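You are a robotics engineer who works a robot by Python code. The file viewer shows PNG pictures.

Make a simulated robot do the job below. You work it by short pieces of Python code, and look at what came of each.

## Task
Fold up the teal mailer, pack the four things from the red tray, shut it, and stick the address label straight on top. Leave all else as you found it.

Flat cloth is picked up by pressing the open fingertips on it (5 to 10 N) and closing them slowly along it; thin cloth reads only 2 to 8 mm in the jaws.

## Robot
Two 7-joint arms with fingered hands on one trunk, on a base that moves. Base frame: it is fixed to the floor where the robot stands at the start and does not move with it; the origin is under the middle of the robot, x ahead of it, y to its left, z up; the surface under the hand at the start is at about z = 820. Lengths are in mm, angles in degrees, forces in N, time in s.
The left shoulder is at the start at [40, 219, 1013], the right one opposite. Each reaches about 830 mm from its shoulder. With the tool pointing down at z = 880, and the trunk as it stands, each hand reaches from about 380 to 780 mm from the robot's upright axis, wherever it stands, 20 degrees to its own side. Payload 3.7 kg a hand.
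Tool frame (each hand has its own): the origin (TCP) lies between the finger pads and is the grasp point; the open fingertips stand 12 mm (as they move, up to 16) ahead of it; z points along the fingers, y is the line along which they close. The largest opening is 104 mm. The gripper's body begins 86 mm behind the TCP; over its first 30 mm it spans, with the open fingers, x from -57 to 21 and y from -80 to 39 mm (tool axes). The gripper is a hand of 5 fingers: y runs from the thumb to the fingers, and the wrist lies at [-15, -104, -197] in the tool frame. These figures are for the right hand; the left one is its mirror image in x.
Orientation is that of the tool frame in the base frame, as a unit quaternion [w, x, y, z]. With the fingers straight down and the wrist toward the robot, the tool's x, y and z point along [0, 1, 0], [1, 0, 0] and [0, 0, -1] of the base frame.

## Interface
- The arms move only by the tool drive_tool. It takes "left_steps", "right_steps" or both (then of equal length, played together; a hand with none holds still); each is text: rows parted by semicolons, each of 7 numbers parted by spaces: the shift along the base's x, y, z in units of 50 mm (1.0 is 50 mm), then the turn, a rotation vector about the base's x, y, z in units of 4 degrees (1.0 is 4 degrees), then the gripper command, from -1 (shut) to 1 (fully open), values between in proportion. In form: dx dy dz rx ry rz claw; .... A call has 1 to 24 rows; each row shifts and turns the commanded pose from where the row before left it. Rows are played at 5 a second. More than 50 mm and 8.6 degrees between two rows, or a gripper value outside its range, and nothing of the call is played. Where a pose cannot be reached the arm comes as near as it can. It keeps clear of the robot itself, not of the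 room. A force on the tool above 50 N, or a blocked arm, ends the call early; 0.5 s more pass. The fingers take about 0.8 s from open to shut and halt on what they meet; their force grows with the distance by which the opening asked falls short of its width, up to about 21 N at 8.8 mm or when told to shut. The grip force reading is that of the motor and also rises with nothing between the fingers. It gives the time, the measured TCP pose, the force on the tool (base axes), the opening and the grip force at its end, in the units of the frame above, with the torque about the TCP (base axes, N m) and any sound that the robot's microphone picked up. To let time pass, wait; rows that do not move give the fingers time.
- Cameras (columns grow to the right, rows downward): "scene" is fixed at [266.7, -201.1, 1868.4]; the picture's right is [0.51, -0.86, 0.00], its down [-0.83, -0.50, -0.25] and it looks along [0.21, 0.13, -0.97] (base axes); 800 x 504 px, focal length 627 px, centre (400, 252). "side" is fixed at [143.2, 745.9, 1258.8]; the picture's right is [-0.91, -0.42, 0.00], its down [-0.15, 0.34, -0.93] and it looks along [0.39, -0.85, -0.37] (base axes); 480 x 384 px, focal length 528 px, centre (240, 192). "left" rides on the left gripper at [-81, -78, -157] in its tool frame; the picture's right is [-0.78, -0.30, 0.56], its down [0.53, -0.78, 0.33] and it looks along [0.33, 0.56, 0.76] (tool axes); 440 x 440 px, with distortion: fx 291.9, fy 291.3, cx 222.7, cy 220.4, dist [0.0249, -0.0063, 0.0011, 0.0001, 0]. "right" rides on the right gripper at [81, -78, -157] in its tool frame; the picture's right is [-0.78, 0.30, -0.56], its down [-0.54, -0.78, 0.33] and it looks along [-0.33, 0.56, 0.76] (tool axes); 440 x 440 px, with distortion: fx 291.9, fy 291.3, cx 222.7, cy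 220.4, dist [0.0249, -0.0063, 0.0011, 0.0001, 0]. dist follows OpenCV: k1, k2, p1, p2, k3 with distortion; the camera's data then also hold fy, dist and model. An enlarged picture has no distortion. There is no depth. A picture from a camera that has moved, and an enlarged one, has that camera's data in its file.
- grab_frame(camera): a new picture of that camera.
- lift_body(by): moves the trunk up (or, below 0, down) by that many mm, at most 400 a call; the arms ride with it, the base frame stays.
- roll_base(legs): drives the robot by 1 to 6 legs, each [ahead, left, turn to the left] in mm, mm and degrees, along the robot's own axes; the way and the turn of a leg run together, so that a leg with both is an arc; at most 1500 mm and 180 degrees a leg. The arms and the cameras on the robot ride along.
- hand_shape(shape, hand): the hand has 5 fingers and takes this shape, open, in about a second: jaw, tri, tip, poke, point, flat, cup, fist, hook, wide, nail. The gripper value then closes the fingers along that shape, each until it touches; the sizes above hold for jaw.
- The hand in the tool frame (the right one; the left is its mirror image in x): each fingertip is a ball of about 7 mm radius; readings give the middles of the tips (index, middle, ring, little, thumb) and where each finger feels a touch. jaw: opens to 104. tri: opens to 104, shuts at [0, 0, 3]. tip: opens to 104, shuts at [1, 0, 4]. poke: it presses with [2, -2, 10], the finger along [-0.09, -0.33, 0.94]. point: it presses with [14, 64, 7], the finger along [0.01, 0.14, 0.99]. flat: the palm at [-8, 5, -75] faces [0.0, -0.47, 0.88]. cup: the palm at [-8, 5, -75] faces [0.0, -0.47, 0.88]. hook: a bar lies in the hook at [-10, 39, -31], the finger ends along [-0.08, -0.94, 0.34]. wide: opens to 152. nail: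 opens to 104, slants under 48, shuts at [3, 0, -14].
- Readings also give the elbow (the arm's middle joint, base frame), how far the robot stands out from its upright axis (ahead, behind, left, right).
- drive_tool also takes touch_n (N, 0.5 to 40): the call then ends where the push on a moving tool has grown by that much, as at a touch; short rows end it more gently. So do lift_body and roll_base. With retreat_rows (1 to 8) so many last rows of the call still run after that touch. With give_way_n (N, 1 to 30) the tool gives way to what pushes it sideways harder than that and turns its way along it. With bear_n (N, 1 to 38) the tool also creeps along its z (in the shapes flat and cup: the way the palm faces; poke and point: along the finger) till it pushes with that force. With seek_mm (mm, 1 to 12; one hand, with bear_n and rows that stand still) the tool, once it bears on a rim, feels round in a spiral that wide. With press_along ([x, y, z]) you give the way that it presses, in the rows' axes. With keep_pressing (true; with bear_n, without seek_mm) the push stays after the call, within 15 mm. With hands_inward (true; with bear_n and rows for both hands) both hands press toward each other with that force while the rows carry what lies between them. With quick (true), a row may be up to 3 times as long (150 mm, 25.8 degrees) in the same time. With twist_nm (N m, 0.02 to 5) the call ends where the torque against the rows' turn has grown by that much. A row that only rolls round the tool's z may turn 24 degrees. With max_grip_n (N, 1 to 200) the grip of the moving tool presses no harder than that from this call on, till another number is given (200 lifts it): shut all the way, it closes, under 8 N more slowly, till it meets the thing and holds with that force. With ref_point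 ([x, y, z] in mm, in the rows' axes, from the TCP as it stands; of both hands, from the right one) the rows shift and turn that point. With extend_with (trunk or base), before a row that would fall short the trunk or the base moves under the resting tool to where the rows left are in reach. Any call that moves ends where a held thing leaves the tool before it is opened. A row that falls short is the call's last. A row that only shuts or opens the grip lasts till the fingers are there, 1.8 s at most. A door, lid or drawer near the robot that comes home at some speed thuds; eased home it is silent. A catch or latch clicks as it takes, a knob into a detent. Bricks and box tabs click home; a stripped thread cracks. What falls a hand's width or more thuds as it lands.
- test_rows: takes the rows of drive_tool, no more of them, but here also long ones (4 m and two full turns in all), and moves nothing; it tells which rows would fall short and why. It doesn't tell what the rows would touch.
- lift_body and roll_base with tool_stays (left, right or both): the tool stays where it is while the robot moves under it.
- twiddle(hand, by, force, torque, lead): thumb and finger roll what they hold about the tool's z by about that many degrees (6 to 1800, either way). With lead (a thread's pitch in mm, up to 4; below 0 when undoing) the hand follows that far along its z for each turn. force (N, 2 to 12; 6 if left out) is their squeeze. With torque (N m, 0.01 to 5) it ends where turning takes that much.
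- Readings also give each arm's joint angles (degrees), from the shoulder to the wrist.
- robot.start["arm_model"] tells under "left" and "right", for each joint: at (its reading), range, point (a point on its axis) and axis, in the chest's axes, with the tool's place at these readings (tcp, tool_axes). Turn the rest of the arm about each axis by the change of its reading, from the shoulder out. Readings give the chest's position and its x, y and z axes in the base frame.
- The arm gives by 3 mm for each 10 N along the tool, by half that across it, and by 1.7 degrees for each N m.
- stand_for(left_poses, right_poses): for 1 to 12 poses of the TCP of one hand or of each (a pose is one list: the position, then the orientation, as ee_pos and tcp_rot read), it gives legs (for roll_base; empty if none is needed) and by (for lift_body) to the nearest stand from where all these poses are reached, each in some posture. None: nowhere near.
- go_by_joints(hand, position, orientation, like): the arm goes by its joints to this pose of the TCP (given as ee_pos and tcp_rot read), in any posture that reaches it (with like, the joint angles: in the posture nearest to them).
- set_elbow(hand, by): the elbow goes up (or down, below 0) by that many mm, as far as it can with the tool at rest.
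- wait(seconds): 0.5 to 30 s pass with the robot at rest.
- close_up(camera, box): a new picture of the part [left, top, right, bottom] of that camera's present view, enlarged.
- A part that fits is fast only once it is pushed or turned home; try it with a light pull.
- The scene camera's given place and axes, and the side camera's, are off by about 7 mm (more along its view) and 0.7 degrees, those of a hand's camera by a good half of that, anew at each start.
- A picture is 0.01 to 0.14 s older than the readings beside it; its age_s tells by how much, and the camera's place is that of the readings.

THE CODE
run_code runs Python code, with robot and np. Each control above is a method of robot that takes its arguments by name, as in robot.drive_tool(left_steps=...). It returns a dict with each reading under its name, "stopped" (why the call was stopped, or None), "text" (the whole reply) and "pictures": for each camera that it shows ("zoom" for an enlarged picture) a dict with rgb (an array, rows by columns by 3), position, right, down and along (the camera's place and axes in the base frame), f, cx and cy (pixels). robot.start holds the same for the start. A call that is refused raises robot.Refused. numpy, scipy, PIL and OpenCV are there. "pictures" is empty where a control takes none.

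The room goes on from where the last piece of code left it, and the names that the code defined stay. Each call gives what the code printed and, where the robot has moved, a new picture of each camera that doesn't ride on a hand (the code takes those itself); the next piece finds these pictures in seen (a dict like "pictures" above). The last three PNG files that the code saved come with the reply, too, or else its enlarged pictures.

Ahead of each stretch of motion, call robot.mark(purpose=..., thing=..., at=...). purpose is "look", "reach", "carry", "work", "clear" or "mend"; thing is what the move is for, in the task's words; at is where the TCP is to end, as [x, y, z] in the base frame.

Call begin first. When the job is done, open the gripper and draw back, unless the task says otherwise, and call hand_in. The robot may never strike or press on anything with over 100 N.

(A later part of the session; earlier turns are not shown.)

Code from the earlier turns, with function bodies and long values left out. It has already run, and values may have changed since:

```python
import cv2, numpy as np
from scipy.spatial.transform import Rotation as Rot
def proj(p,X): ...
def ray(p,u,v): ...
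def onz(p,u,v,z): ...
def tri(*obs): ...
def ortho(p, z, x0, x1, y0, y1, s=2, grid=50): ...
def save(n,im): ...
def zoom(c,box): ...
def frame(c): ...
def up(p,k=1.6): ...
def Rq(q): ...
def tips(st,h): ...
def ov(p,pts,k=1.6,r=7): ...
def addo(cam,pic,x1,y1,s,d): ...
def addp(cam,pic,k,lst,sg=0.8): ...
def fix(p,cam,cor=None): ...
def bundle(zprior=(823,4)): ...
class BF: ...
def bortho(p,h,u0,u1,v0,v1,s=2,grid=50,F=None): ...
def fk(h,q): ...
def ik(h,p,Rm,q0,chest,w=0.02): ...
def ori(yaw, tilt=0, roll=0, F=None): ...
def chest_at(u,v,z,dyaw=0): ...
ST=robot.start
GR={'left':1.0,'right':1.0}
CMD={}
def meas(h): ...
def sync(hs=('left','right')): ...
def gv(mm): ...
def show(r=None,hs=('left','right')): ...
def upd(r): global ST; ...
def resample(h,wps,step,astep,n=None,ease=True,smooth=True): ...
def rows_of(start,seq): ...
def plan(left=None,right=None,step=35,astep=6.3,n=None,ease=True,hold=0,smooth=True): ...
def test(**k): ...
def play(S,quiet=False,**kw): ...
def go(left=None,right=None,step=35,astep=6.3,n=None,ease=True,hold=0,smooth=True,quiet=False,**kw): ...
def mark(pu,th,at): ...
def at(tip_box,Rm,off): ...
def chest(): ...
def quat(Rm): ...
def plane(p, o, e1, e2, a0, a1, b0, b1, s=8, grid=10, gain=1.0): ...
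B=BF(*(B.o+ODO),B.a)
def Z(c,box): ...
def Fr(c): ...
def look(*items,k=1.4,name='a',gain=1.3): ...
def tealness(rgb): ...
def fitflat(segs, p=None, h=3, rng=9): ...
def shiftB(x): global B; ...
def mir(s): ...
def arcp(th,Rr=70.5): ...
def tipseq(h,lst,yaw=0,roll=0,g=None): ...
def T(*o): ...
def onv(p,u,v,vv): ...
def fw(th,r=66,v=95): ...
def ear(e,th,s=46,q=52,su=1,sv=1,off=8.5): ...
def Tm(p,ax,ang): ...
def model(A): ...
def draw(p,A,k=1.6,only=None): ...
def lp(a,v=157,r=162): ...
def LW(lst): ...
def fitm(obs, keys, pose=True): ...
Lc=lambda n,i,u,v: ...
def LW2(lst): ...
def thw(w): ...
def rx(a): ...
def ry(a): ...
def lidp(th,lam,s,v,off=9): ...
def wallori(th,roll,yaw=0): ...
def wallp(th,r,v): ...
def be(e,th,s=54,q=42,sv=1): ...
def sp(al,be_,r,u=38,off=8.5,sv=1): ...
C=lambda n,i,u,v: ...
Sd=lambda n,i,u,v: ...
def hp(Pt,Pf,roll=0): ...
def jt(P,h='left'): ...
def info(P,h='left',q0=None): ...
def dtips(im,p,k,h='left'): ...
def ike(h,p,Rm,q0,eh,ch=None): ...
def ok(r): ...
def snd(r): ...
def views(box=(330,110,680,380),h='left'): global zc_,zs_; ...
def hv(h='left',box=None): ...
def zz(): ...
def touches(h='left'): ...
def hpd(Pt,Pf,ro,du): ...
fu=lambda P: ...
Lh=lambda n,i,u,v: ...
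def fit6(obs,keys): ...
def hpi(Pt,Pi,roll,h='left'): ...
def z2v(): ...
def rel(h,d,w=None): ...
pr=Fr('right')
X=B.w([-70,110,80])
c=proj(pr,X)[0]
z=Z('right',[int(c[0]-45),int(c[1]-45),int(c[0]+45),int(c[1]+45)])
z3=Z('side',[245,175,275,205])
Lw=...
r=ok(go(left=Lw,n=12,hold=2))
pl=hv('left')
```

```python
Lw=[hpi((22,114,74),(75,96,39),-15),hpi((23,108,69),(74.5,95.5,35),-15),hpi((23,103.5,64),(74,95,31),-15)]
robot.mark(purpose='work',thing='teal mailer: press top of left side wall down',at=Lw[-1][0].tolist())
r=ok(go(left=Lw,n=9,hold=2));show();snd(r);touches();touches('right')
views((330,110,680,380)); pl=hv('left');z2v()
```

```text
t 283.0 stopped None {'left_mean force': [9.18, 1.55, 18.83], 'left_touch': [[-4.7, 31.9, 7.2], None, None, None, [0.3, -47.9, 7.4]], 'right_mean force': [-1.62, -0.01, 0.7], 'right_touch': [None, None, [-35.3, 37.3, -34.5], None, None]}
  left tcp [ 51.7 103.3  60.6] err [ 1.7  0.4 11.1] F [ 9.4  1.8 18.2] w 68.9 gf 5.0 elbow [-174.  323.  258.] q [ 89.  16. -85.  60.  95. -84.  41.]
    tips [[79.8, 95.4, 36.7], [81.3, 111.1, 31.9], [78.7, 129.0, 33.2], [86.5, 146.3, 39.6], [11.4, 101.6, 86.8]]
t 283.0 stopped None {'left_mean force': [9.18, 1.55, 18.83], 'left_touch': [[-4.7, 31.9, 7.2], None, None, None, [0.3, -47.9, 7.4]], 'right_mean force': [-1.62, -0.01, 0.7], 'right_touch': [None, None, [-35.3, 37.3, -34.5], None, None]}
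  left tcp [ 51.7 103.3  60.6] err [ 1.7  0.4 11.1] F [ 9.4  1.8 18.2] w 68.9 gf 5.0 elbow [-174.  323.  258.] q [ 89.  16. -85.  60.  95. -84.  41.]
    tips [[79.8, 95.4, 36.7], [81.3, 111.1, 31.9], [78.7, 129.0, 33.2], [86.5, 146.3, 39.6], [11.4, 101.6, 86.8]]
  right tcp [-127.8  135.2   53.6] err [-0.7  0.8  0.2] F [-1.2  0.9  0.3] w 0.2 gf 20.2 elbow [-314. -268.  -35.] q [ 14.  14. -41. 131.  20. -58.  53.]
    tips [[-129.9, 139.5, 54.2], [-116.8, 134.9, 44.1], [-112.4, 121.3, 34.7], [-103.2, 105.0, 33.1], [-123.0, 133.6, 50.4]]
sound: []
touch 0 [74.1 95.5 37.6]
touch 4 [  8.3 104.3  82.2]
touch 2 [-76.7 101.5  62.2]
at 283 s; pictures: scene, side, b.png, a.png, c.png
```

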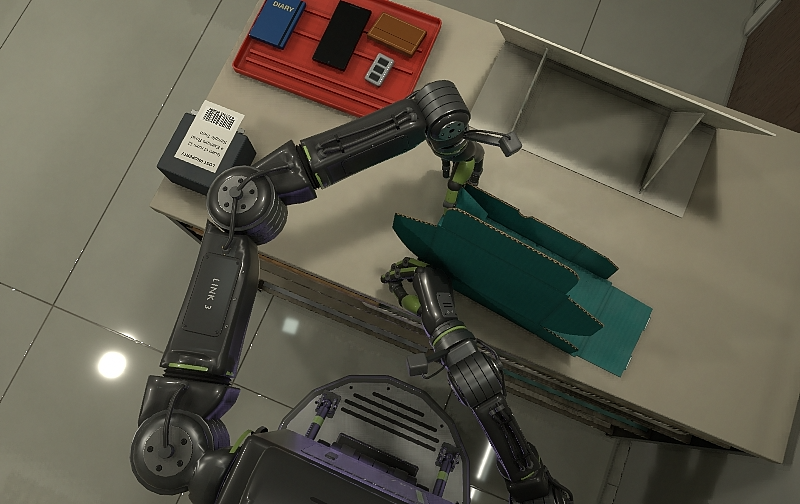

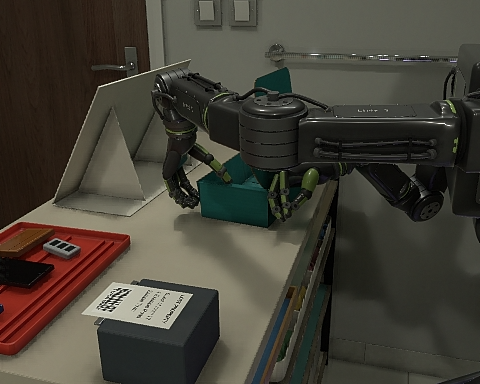

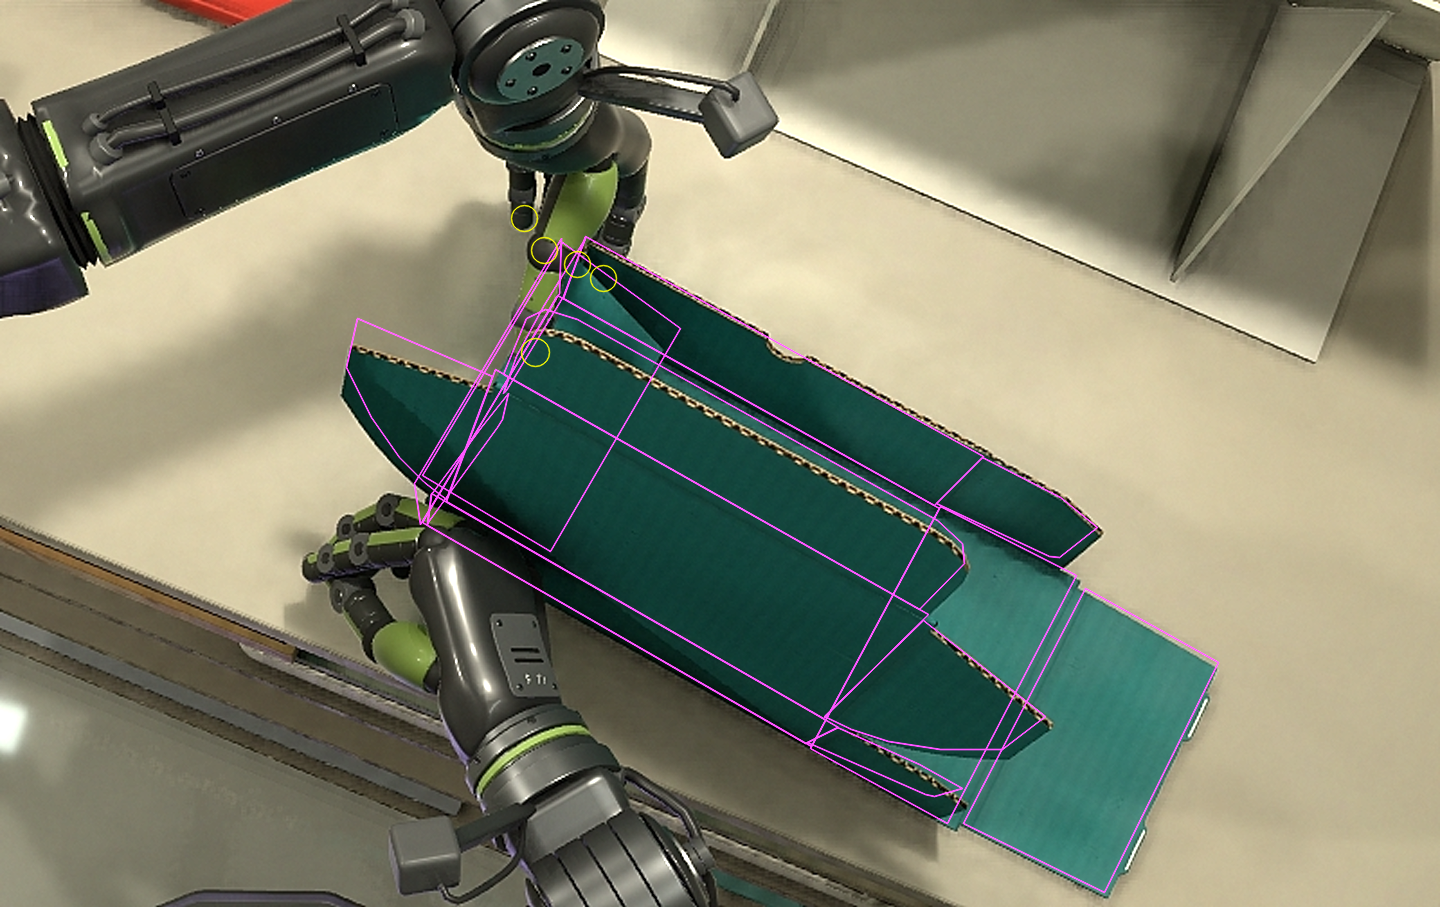

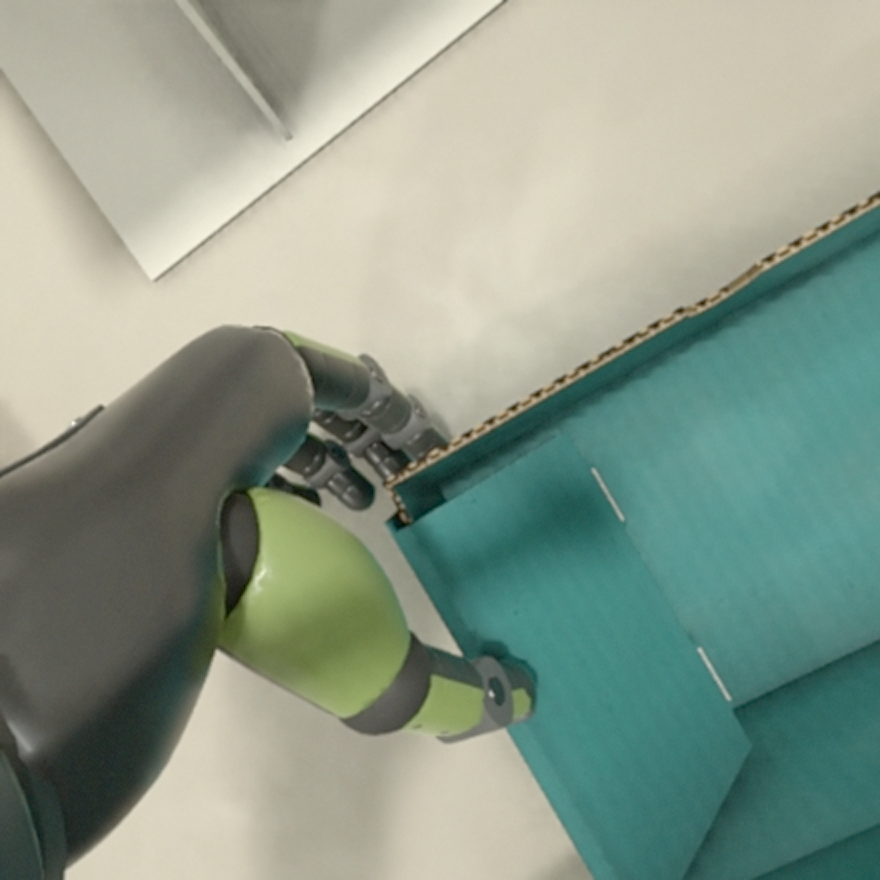

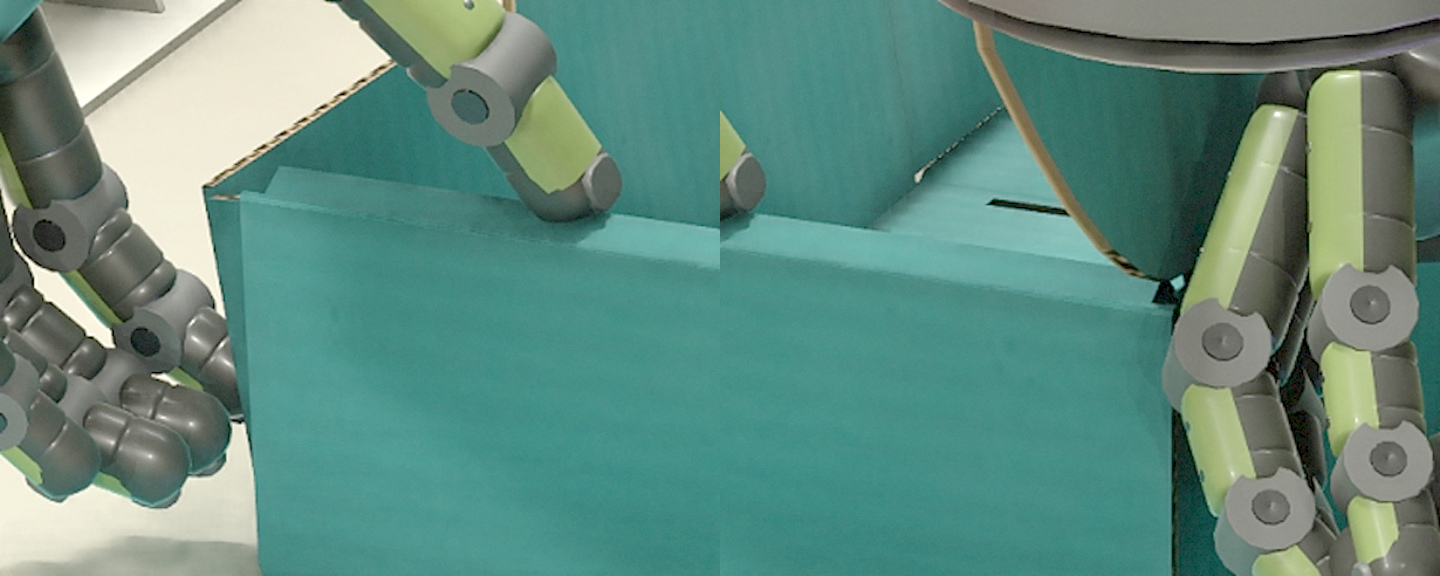

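```python
print(ST['text']);print((GR['left']+1)*52)
pl=Z('left',[170,190,290,350]);save('a',dtips(np.clip(up(pl,2)*1.8,0,255).astype(np.uint8),pl,2,'left'))
```

```text
time: 283.0
left_ee_pos: [609.0, -123.2, 878.9]
left_tcp_rot: [-0.132, 0.663, 0.675, -0.296]
left_contact_force: [9.4, 1.8, 18.2]
left_mean force: [9.18, 1.55, 18.83]
left_torque: [-0.04, 0.94, -0.12]
left_gripper_width: 68.9
left_grasp_force: 5.0
left_shape: jaw
left_fingertips: [[-5.1, 37.1, 4.7], [11.1, 40.3, 4.0], [28.4, 36.5, 0.4], [43.2, 38.3, -13.0], [-3.6, -47.9, 2.6]]
left_touch: [[-4.7, 31.9, 7.2], -, -, -, [0.3, -47.9, 7.4]]
left_joint angles: [88.8, 15.6, -84.9, 59.6, 95.1, -84.4, 41.4]
left_elbow: [384.7, 97.6, 1076.7]
right_ee_pos: [429.6, -90.6, 871.9]
right_tcp_rot: [-0.246, 0.465, 0.775, 0.349]
right_contact_force: [-1.2, 0.9, 0.3]
right_mean force: [-1.62, -0.01, 0.7]
right_torque: [-0.02, -0.01, -0.03]
right_gripper_width: 0.2
right_grasp_force: 20.2
right_shape: jaw
right_fingertips: [[3.7, -0.2, 3.1], [-11.8, 6.8, 5.1], [-27.9, 3.3, 0.4], [-42.1, 5.7, -11.7], [-5.3, 2.8, 0.5]]
right_touch: [-, -, [-35.3, 37.3, -34.5], -, -]
right_joint angles: [14.0, 13.8, -41.3, 130.7, 19.9, -58.2, 52.7]
right_elbow: [241.6, -493.0, 783.7]
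left joints allow a turn about the tool's z of: [70.0, -60.0]
trunk travel left (down, up): [-318.0, 153.0]
robot x, y, heading: [75.1, -231.5, 7.4]
stands out: [630.0, 390.0, 355.0, 355.0]
chest position: [75.7, -230.6, 1080.5]
chest axes: [[0.9915, 0.13, -0.0012], [-0.13, 0.9915, 0.0], [0.0011, 0.0002, 1.0]]
stops so far: 1
47.04096984812735
at 283 s; pictures: a.png
```

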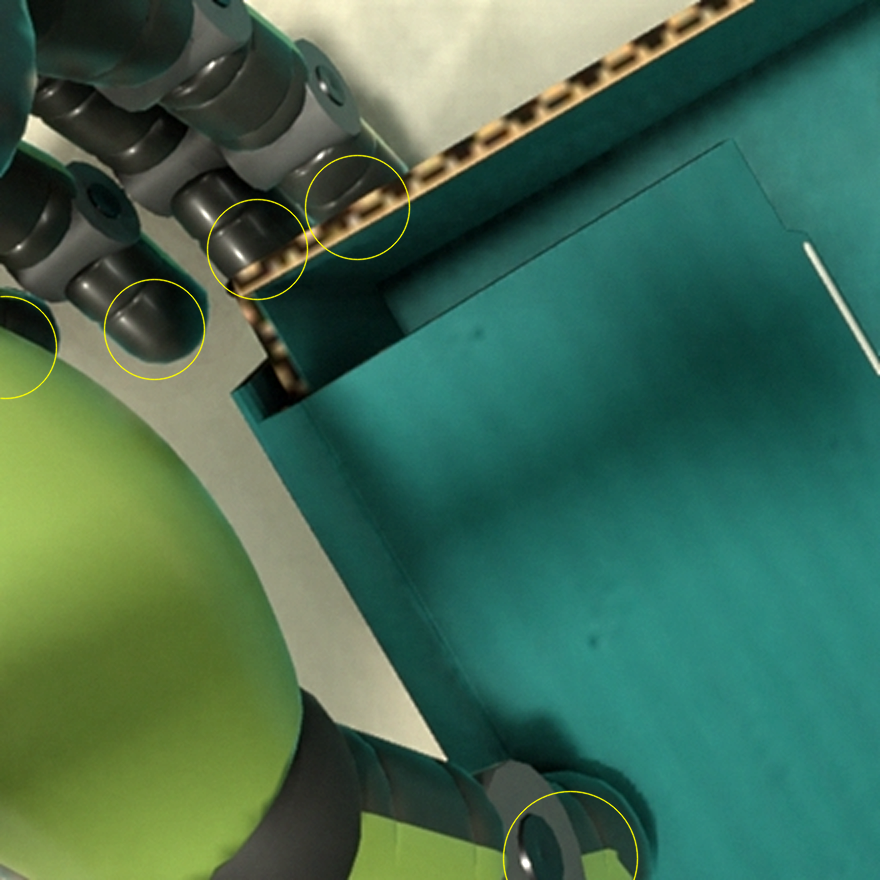

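```python
r=ok(go(left=[rel('left',(0,0,0))],n=2,hold=2,max_grip_n=10));snd(r);touches();print(r['left_fingertips'])
views((330,110,680,380)); pl=hv('left');z2v()
```

```text
t 283.9 stopped None {'left_mean force': [9.38, 1.54, 18.94], 'left_touch': [[-5.0, 31.6, 6.9], None, None, None, [-0.3, -48.3, 6.7]], 'right_mean force': [-1.1, -0.4, 0.13], 'right_touch': [None, None, [-34.6, 37.7, -35.3], None, None]}
  left tcp [ 51.6 103.3  60.5] err [ 1.6  0.4 11. ] F [ 9.7  1.8 19.3] w 69.0 gf 4.9 elbow [-170.  322.  256.] q [ 89.  16. -85.  60.  95. -84.  41.]
    tips [[79.8, 95.4, 36.7], [81.3, 111.1, 31.9], [78.7, 128.9, 33.1], [86.4, 146.3, 39.5], [11.2, 101.7, 86.6]]
sound: []
touch 0 [74.  95.2 38. ]
touch 4 [  8.3 103.9  82.9]
[[-5.1, 37.1, 4.7], [11.1, 40.3, 4.0], [28.4, 36.5, 0.4], [43.2, 38.3, -13.0], [-3.6, -47.9, 2.6]]
at 284 s; pictures: scene, side, b.png, a.png, c.png
```

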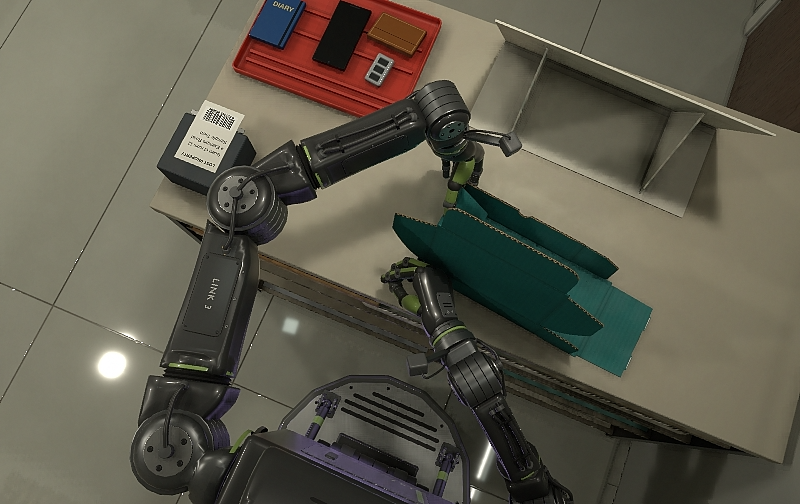

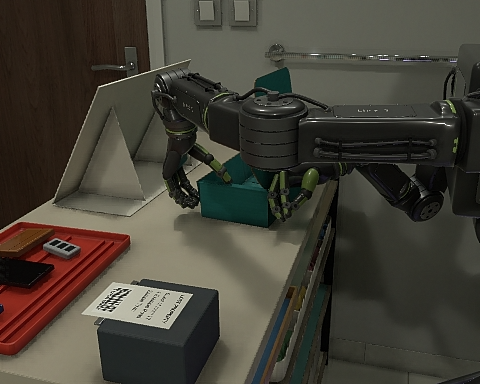

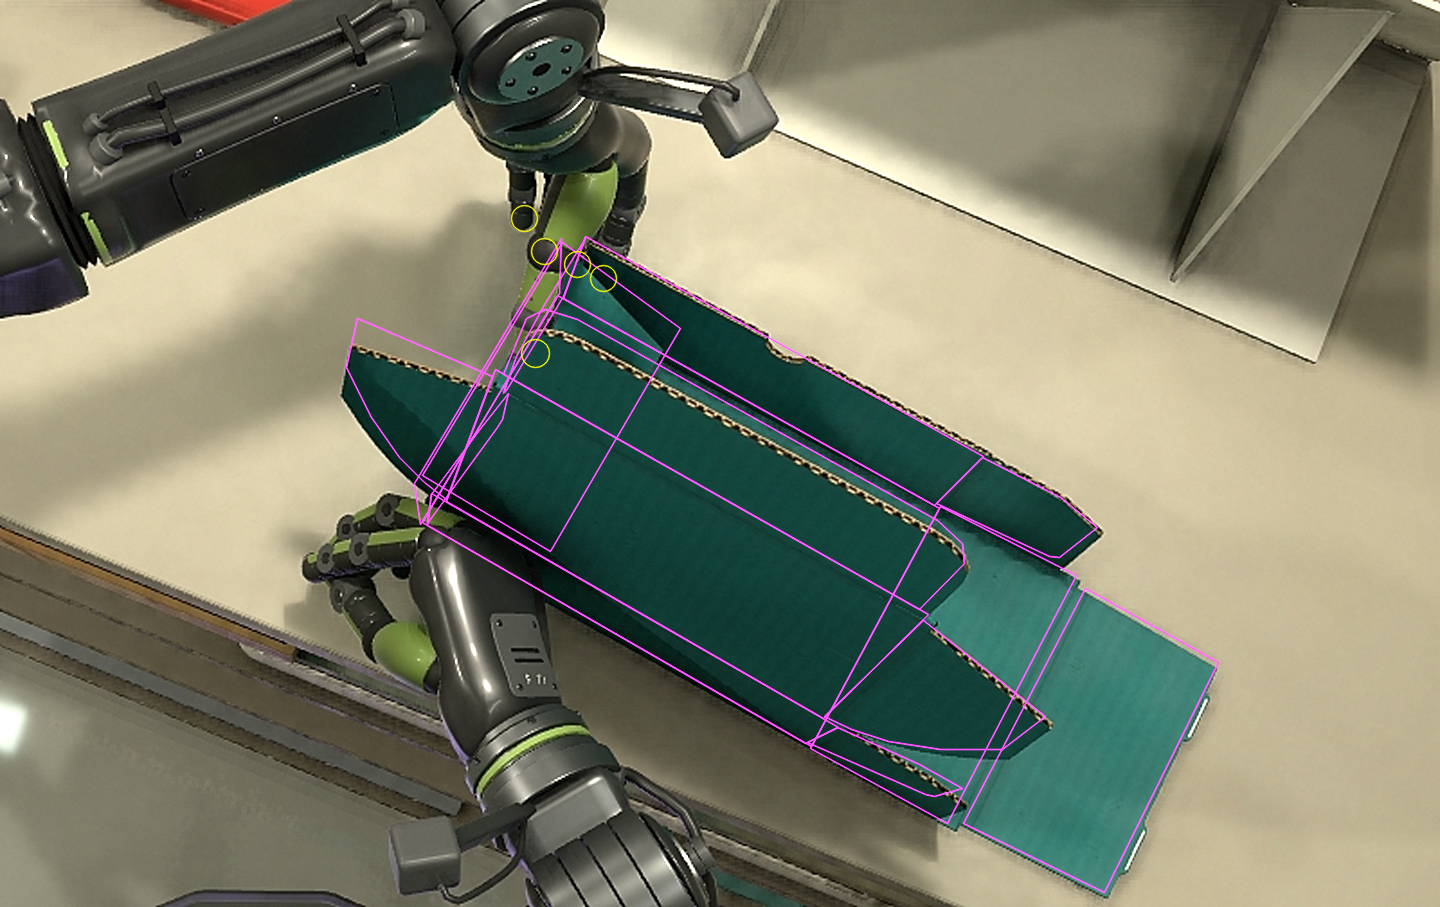

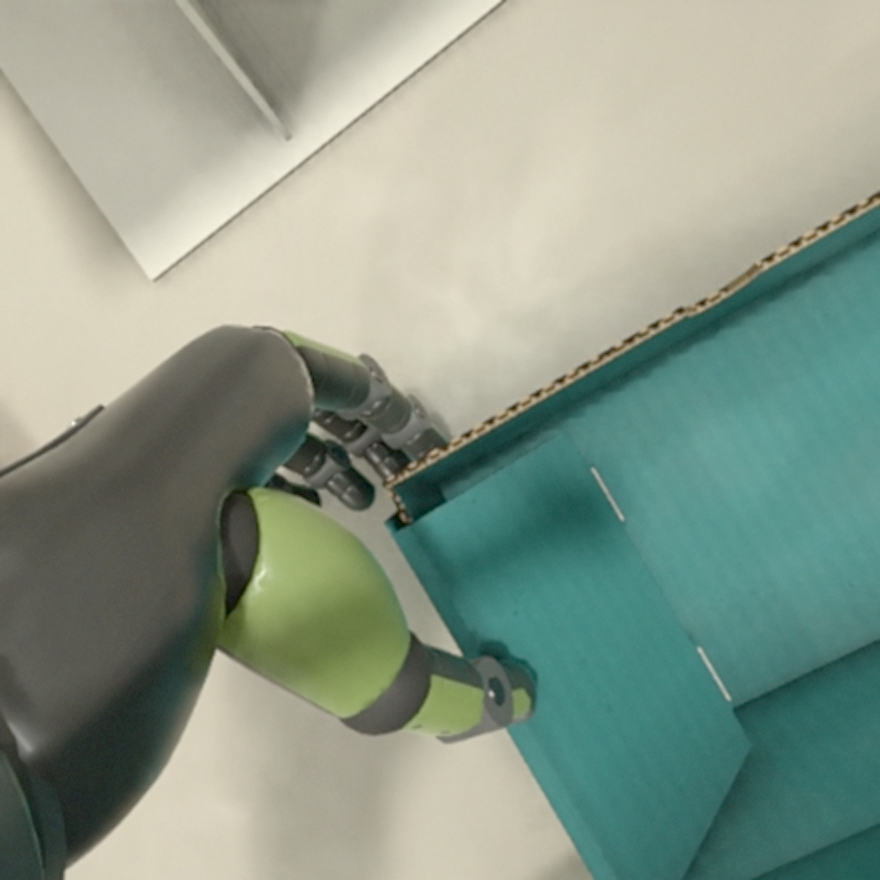

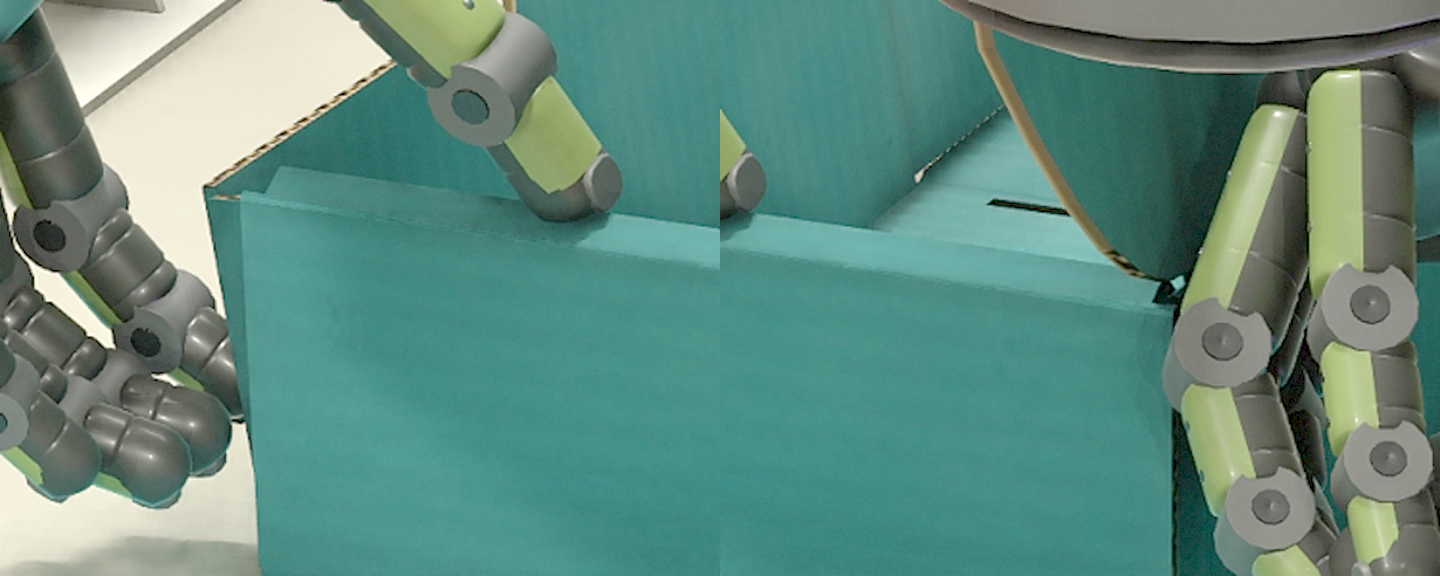

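```python
r=ok(go(left=[rel('left',(0,0,0),35)],n=2,hold=2,max_grip_n=10));snd(r);touches();print(r['left_fingertips'])
views((330,110,680,380)); pl=hv('left');z2v()
```

```text
t 284.9 stopped None {'left_mean force': [9.14, 1.55, 19.27], 'left_touch': [[-4.7, 32.7, 7.1], None, None, None, [-0.3, -47.4, 6.6]], 'right_mean force': [-1.81, -0.31, 0.26], 'right_touch': [None, None, [-35.2, 37.0, -36.3], None, None]}
  left tcp [ 51.6 103.2  60.5] err [ 1.6  0.3 11. ] F [ 9.   1.2 18.6] w 69.0 gf 5.1 elbow [-170.  322.  256.] q [ 89.  16. -85.  60.  95. -84.  41.]
    tips [[79.8, 95.3, 36.7], [81.3, 111.0, 31.9], [78.7, 128.8, 33.1], [86.4, 146.2, 39.5], [11.2, 101.6, 86.6]]
sound: []
touch 0 [74.8 95.3 37.2]
touch 4 [  9.1 103.8  82.5]
[[-5.1, 37.1, 4.7], [11.1, 40.3, 4.0], [28.4, 36.5, 0.4], [43.2, 38.3, -13.0], [-3.6, -47.9, 2.6]]
at 285 s; pictures: scene, side, b.png, a.png, c.png
```

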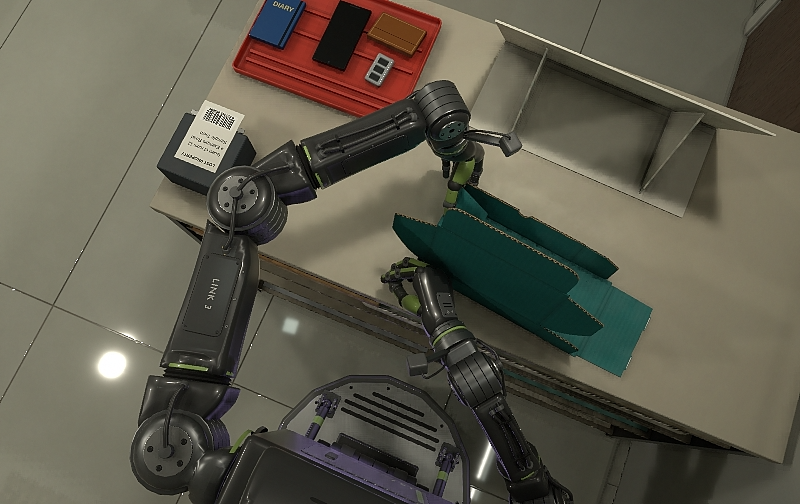

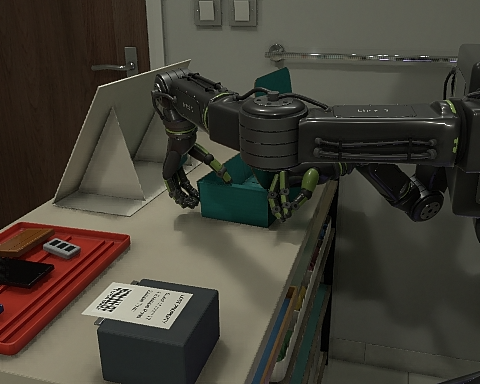

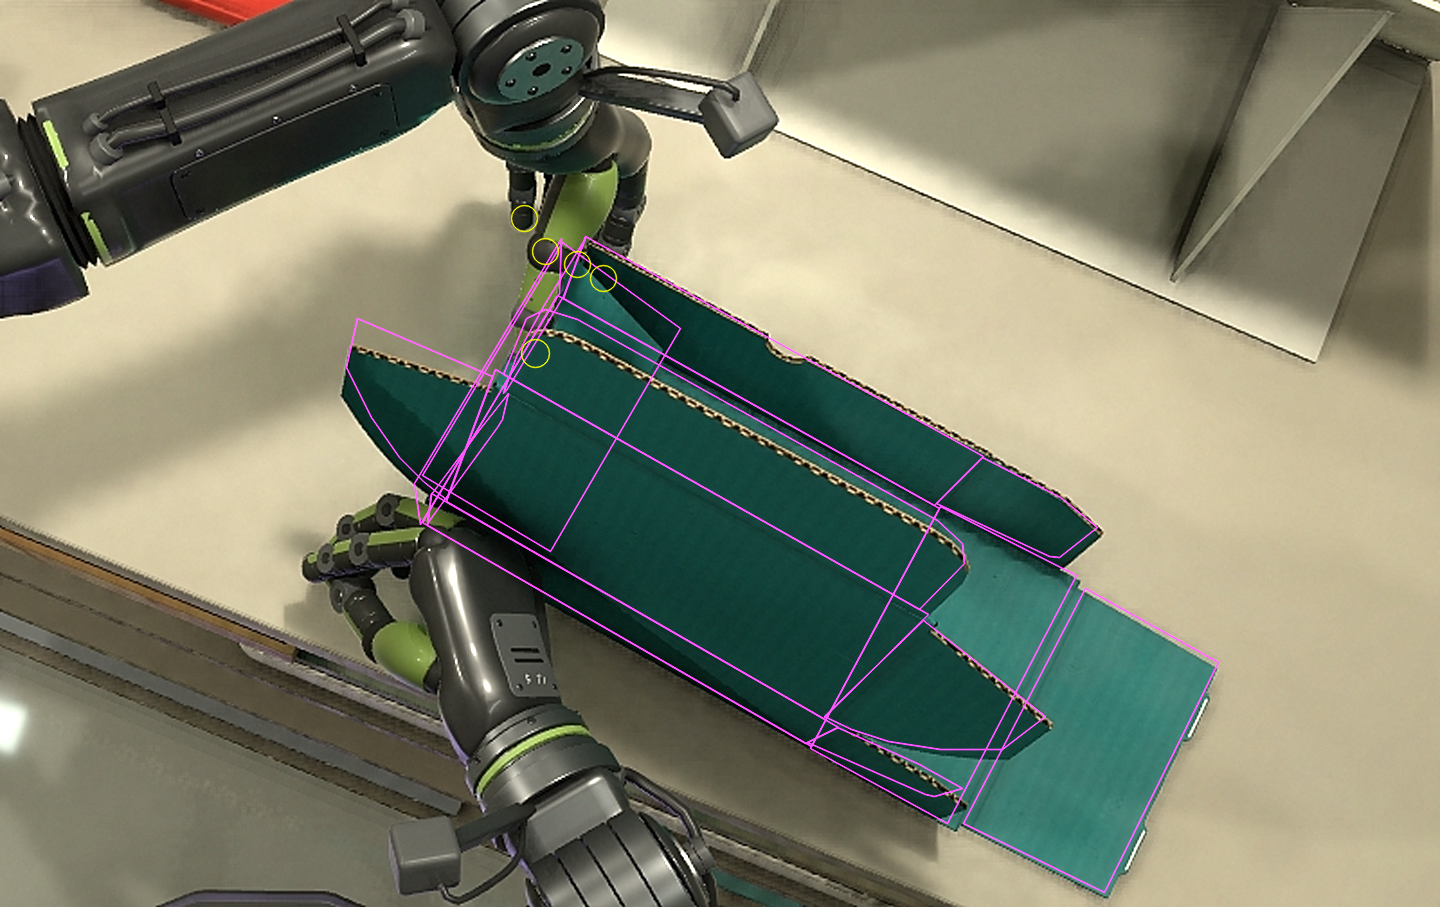

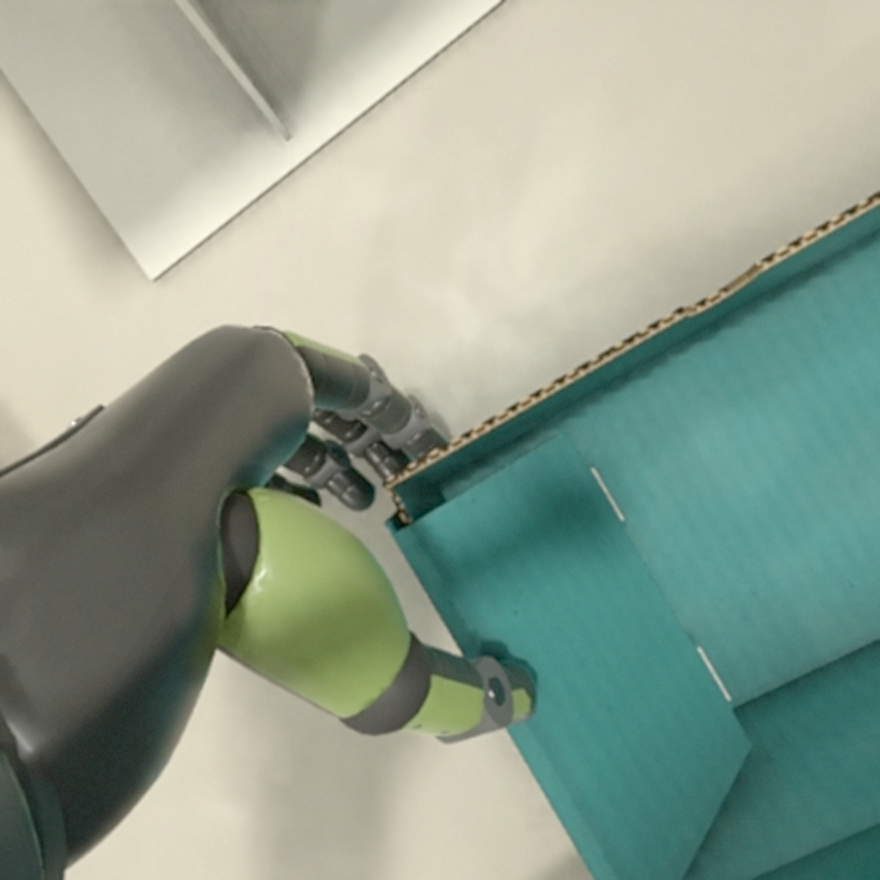

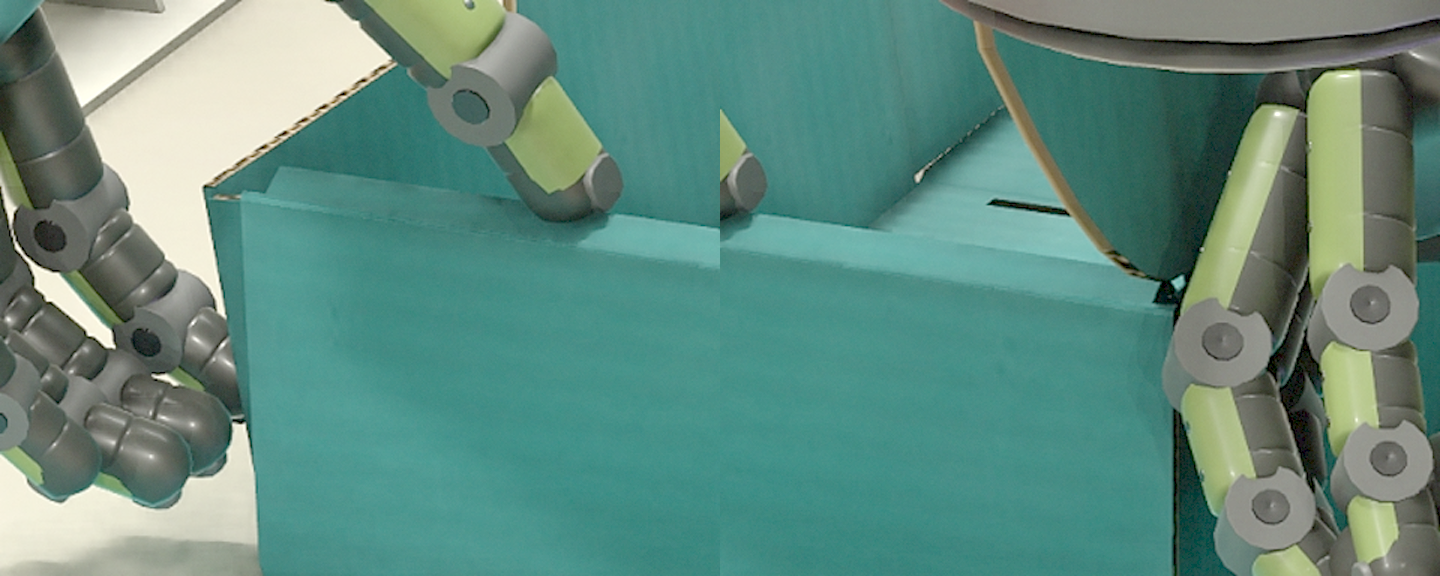

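```python
def pivot(h,t0,t1,rv,dq=(0,0,0),w=None):
    p,Rm=CMD[h];Q=p+Rm@np.array(t0,float)+B.R@np.array(dq,float)
    R2=Rot.from_rotvec(np.radians(B.R@np.array(rv,float))).as_matrix()@Rm
    return (Q-R2@np.array(t1,float),R2,(GR[h]+1)*52 if w is None else w)
P=pivot('left',(-3.6,-47.9,2.6),(-5,-44.5,2.6),(-5,-6,0))
r=ok(go(left=[P],n=5,hold=2));snd(r);touches();print(r['left_fingertips'])
views((330,110,680,380)); pl=hv('left');z2v()
```

```text
t 286.8 stopped None {'left_mean force': [6.57, 0.9, 18.15], 'left_touch': [[-4.3, 32.2, 6.5], None, None, None, [-3.0, -49.4, 9.3]], 'right_mean force': [-1.27, -0.55, -0.13], 'right_touch': [None, None, [-33.5, 37.1, -33.9], None, None]}
  left tcp [ 51.1 101.9  64.9] err [ 1.8 -0.6 10. ] F [ 5.9  0.7 17.8] w 66.0 gf 6.2 elbow [-188.  356.  247.] q [ 87.  22. -83.  70.  94. -77.  44.]
    tips [[82.7, 91.4, 46.0], [81.0, 107.5, 40.7], [78.8, 125.1, 40.2], [86.3, 143.0, 44.5], [9.4, 99.6, 85.8]]
sound: []
touch 0 [76.4 92.9 45.6]
touch 4 [  3.7 100.7  81.7]
[[-6.3, 37.6, 3.6], [10.7, 37.2, 3.8], [27.7, 33.9, -0.1], [42.8, 36.7, -12.8], [-5.7, -46.2, 3.5]]
at 287 s; pictures: scene, side, b.png, a.png, c.png
```

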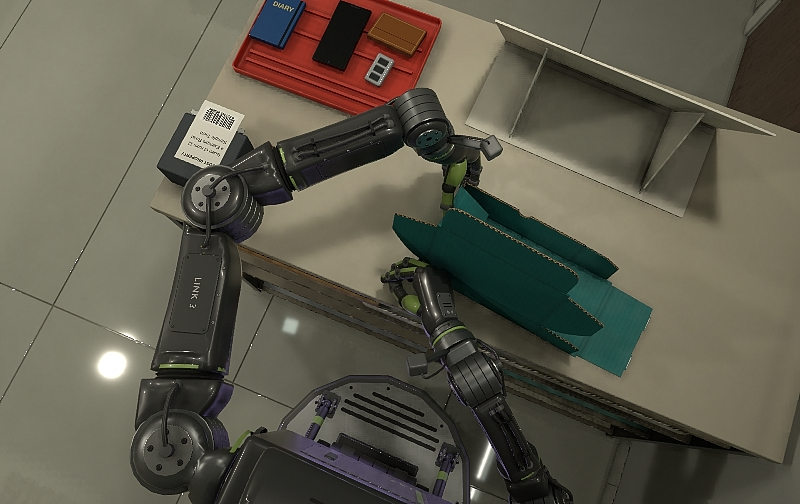

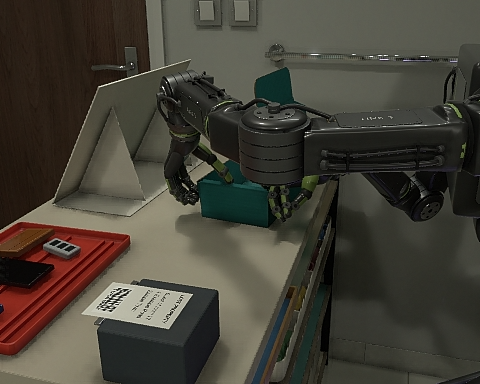

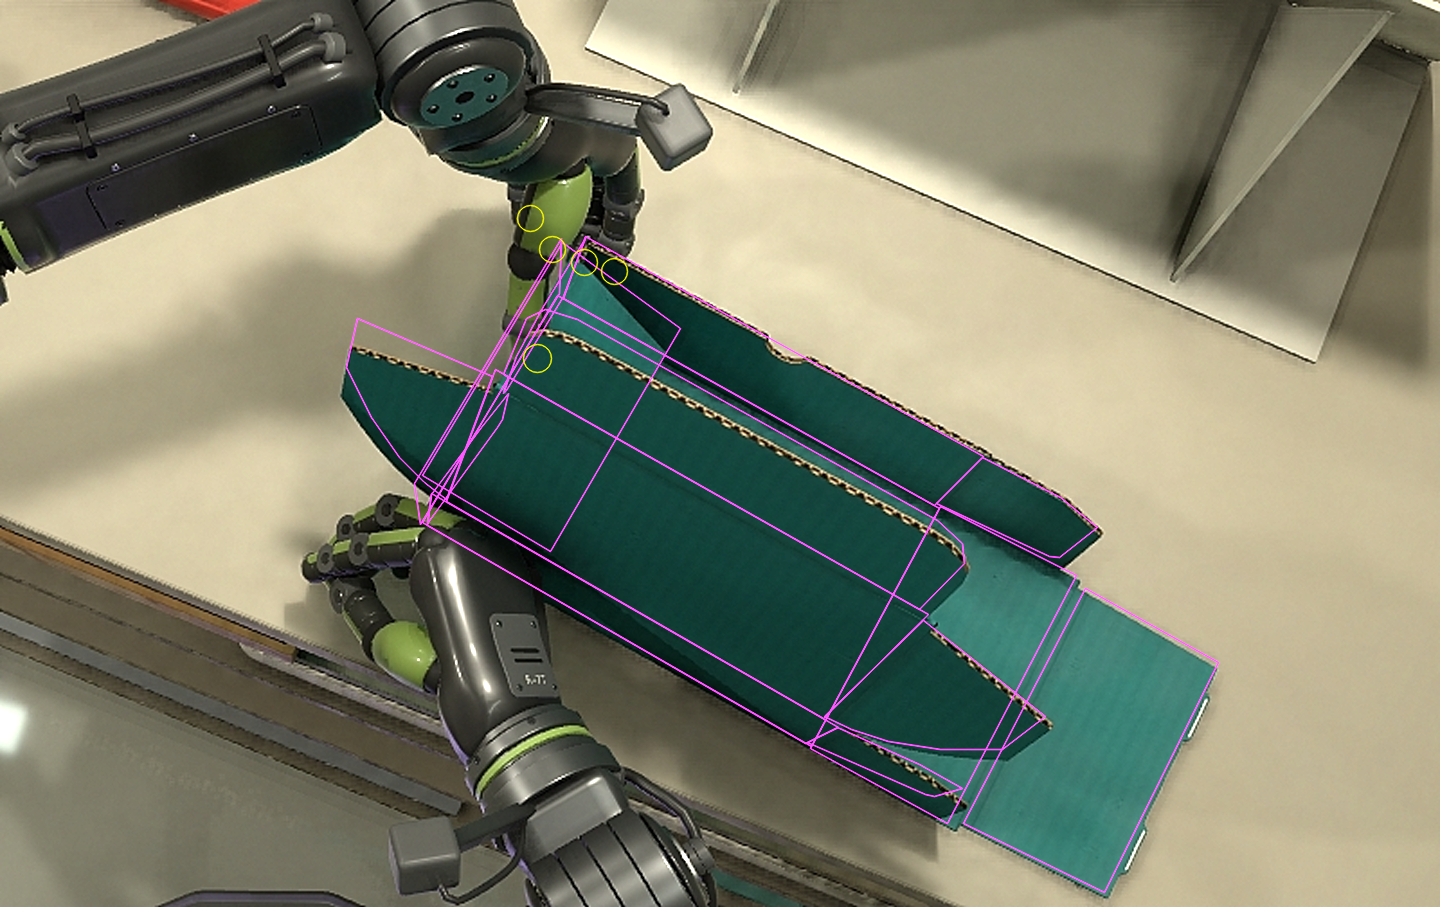

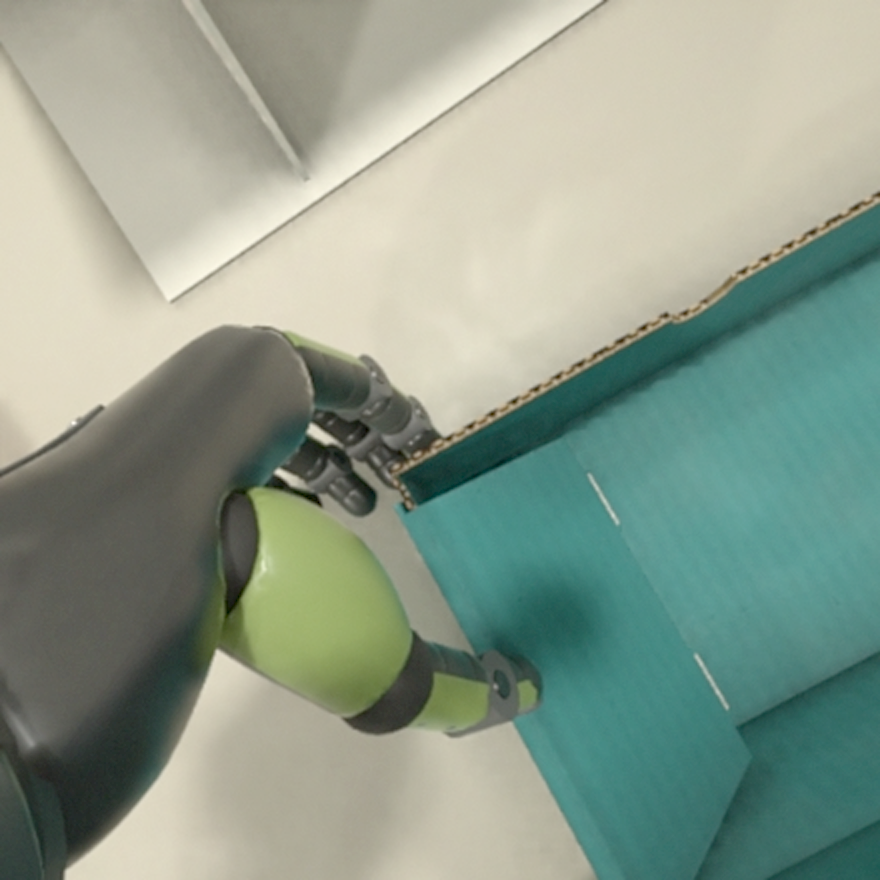

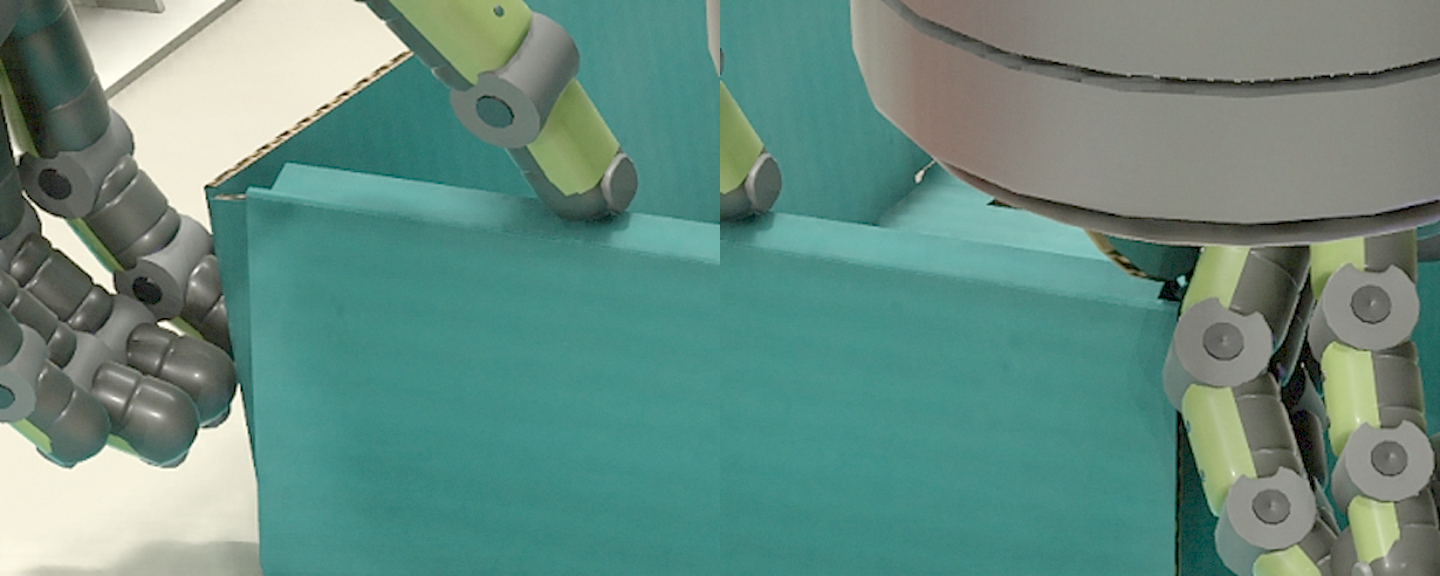

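```python
r=ok(go(left=[rel('left',(0,0,0),0)],n=1,hold=3,max_grip_n=10));snd(r);touches();print(r['left_fingertips'])
views((330,110,680,380)); pl=hv('left');z2v()
```

```text
t 287.7 stopped None {'left_mean force': [6.11, 1.3, 18.14], 'left_touch': [[-5.6, 31.7, 5.8], None, None, None, [-2.5, -49.9, 8.8]], 'right_mean force': [-1.78, -0.27, 0.0], 'right_touch': [None, None, [-33.9, 37.2, -34.8], None, None]}
  left tcp [ 51.2 101.9  64.8] err [ 1.9 -0.6  9.9] F [ 5.2  1.  19. ] w 65.7 gf 6.5 elbow [-188.  356.  247.] q [ 87.  22. -83.  70.  94. -77.  44.]
    tips [[82.8, 91.4, 45.9], [80.0, 106.7, 40.2], [77.5, 125.7, 40.5], [84.3, 143.5, 45.2], [8.8, 100.6, 86.4]]
sound: []
touch 0 [76.5 92.  46.7]
touch 4 [  3.5 101.3  82.2]
[[-6.3, 37.6, 3.6], [10.1, 36.5, 4.9], [28.2, 32.4, 0.0], [43.1, 34.6, -12.6], [-4.9, -47.2, 3.0]]
at 288 s; pictures: scene, side, b.png, a.png, c.png
```

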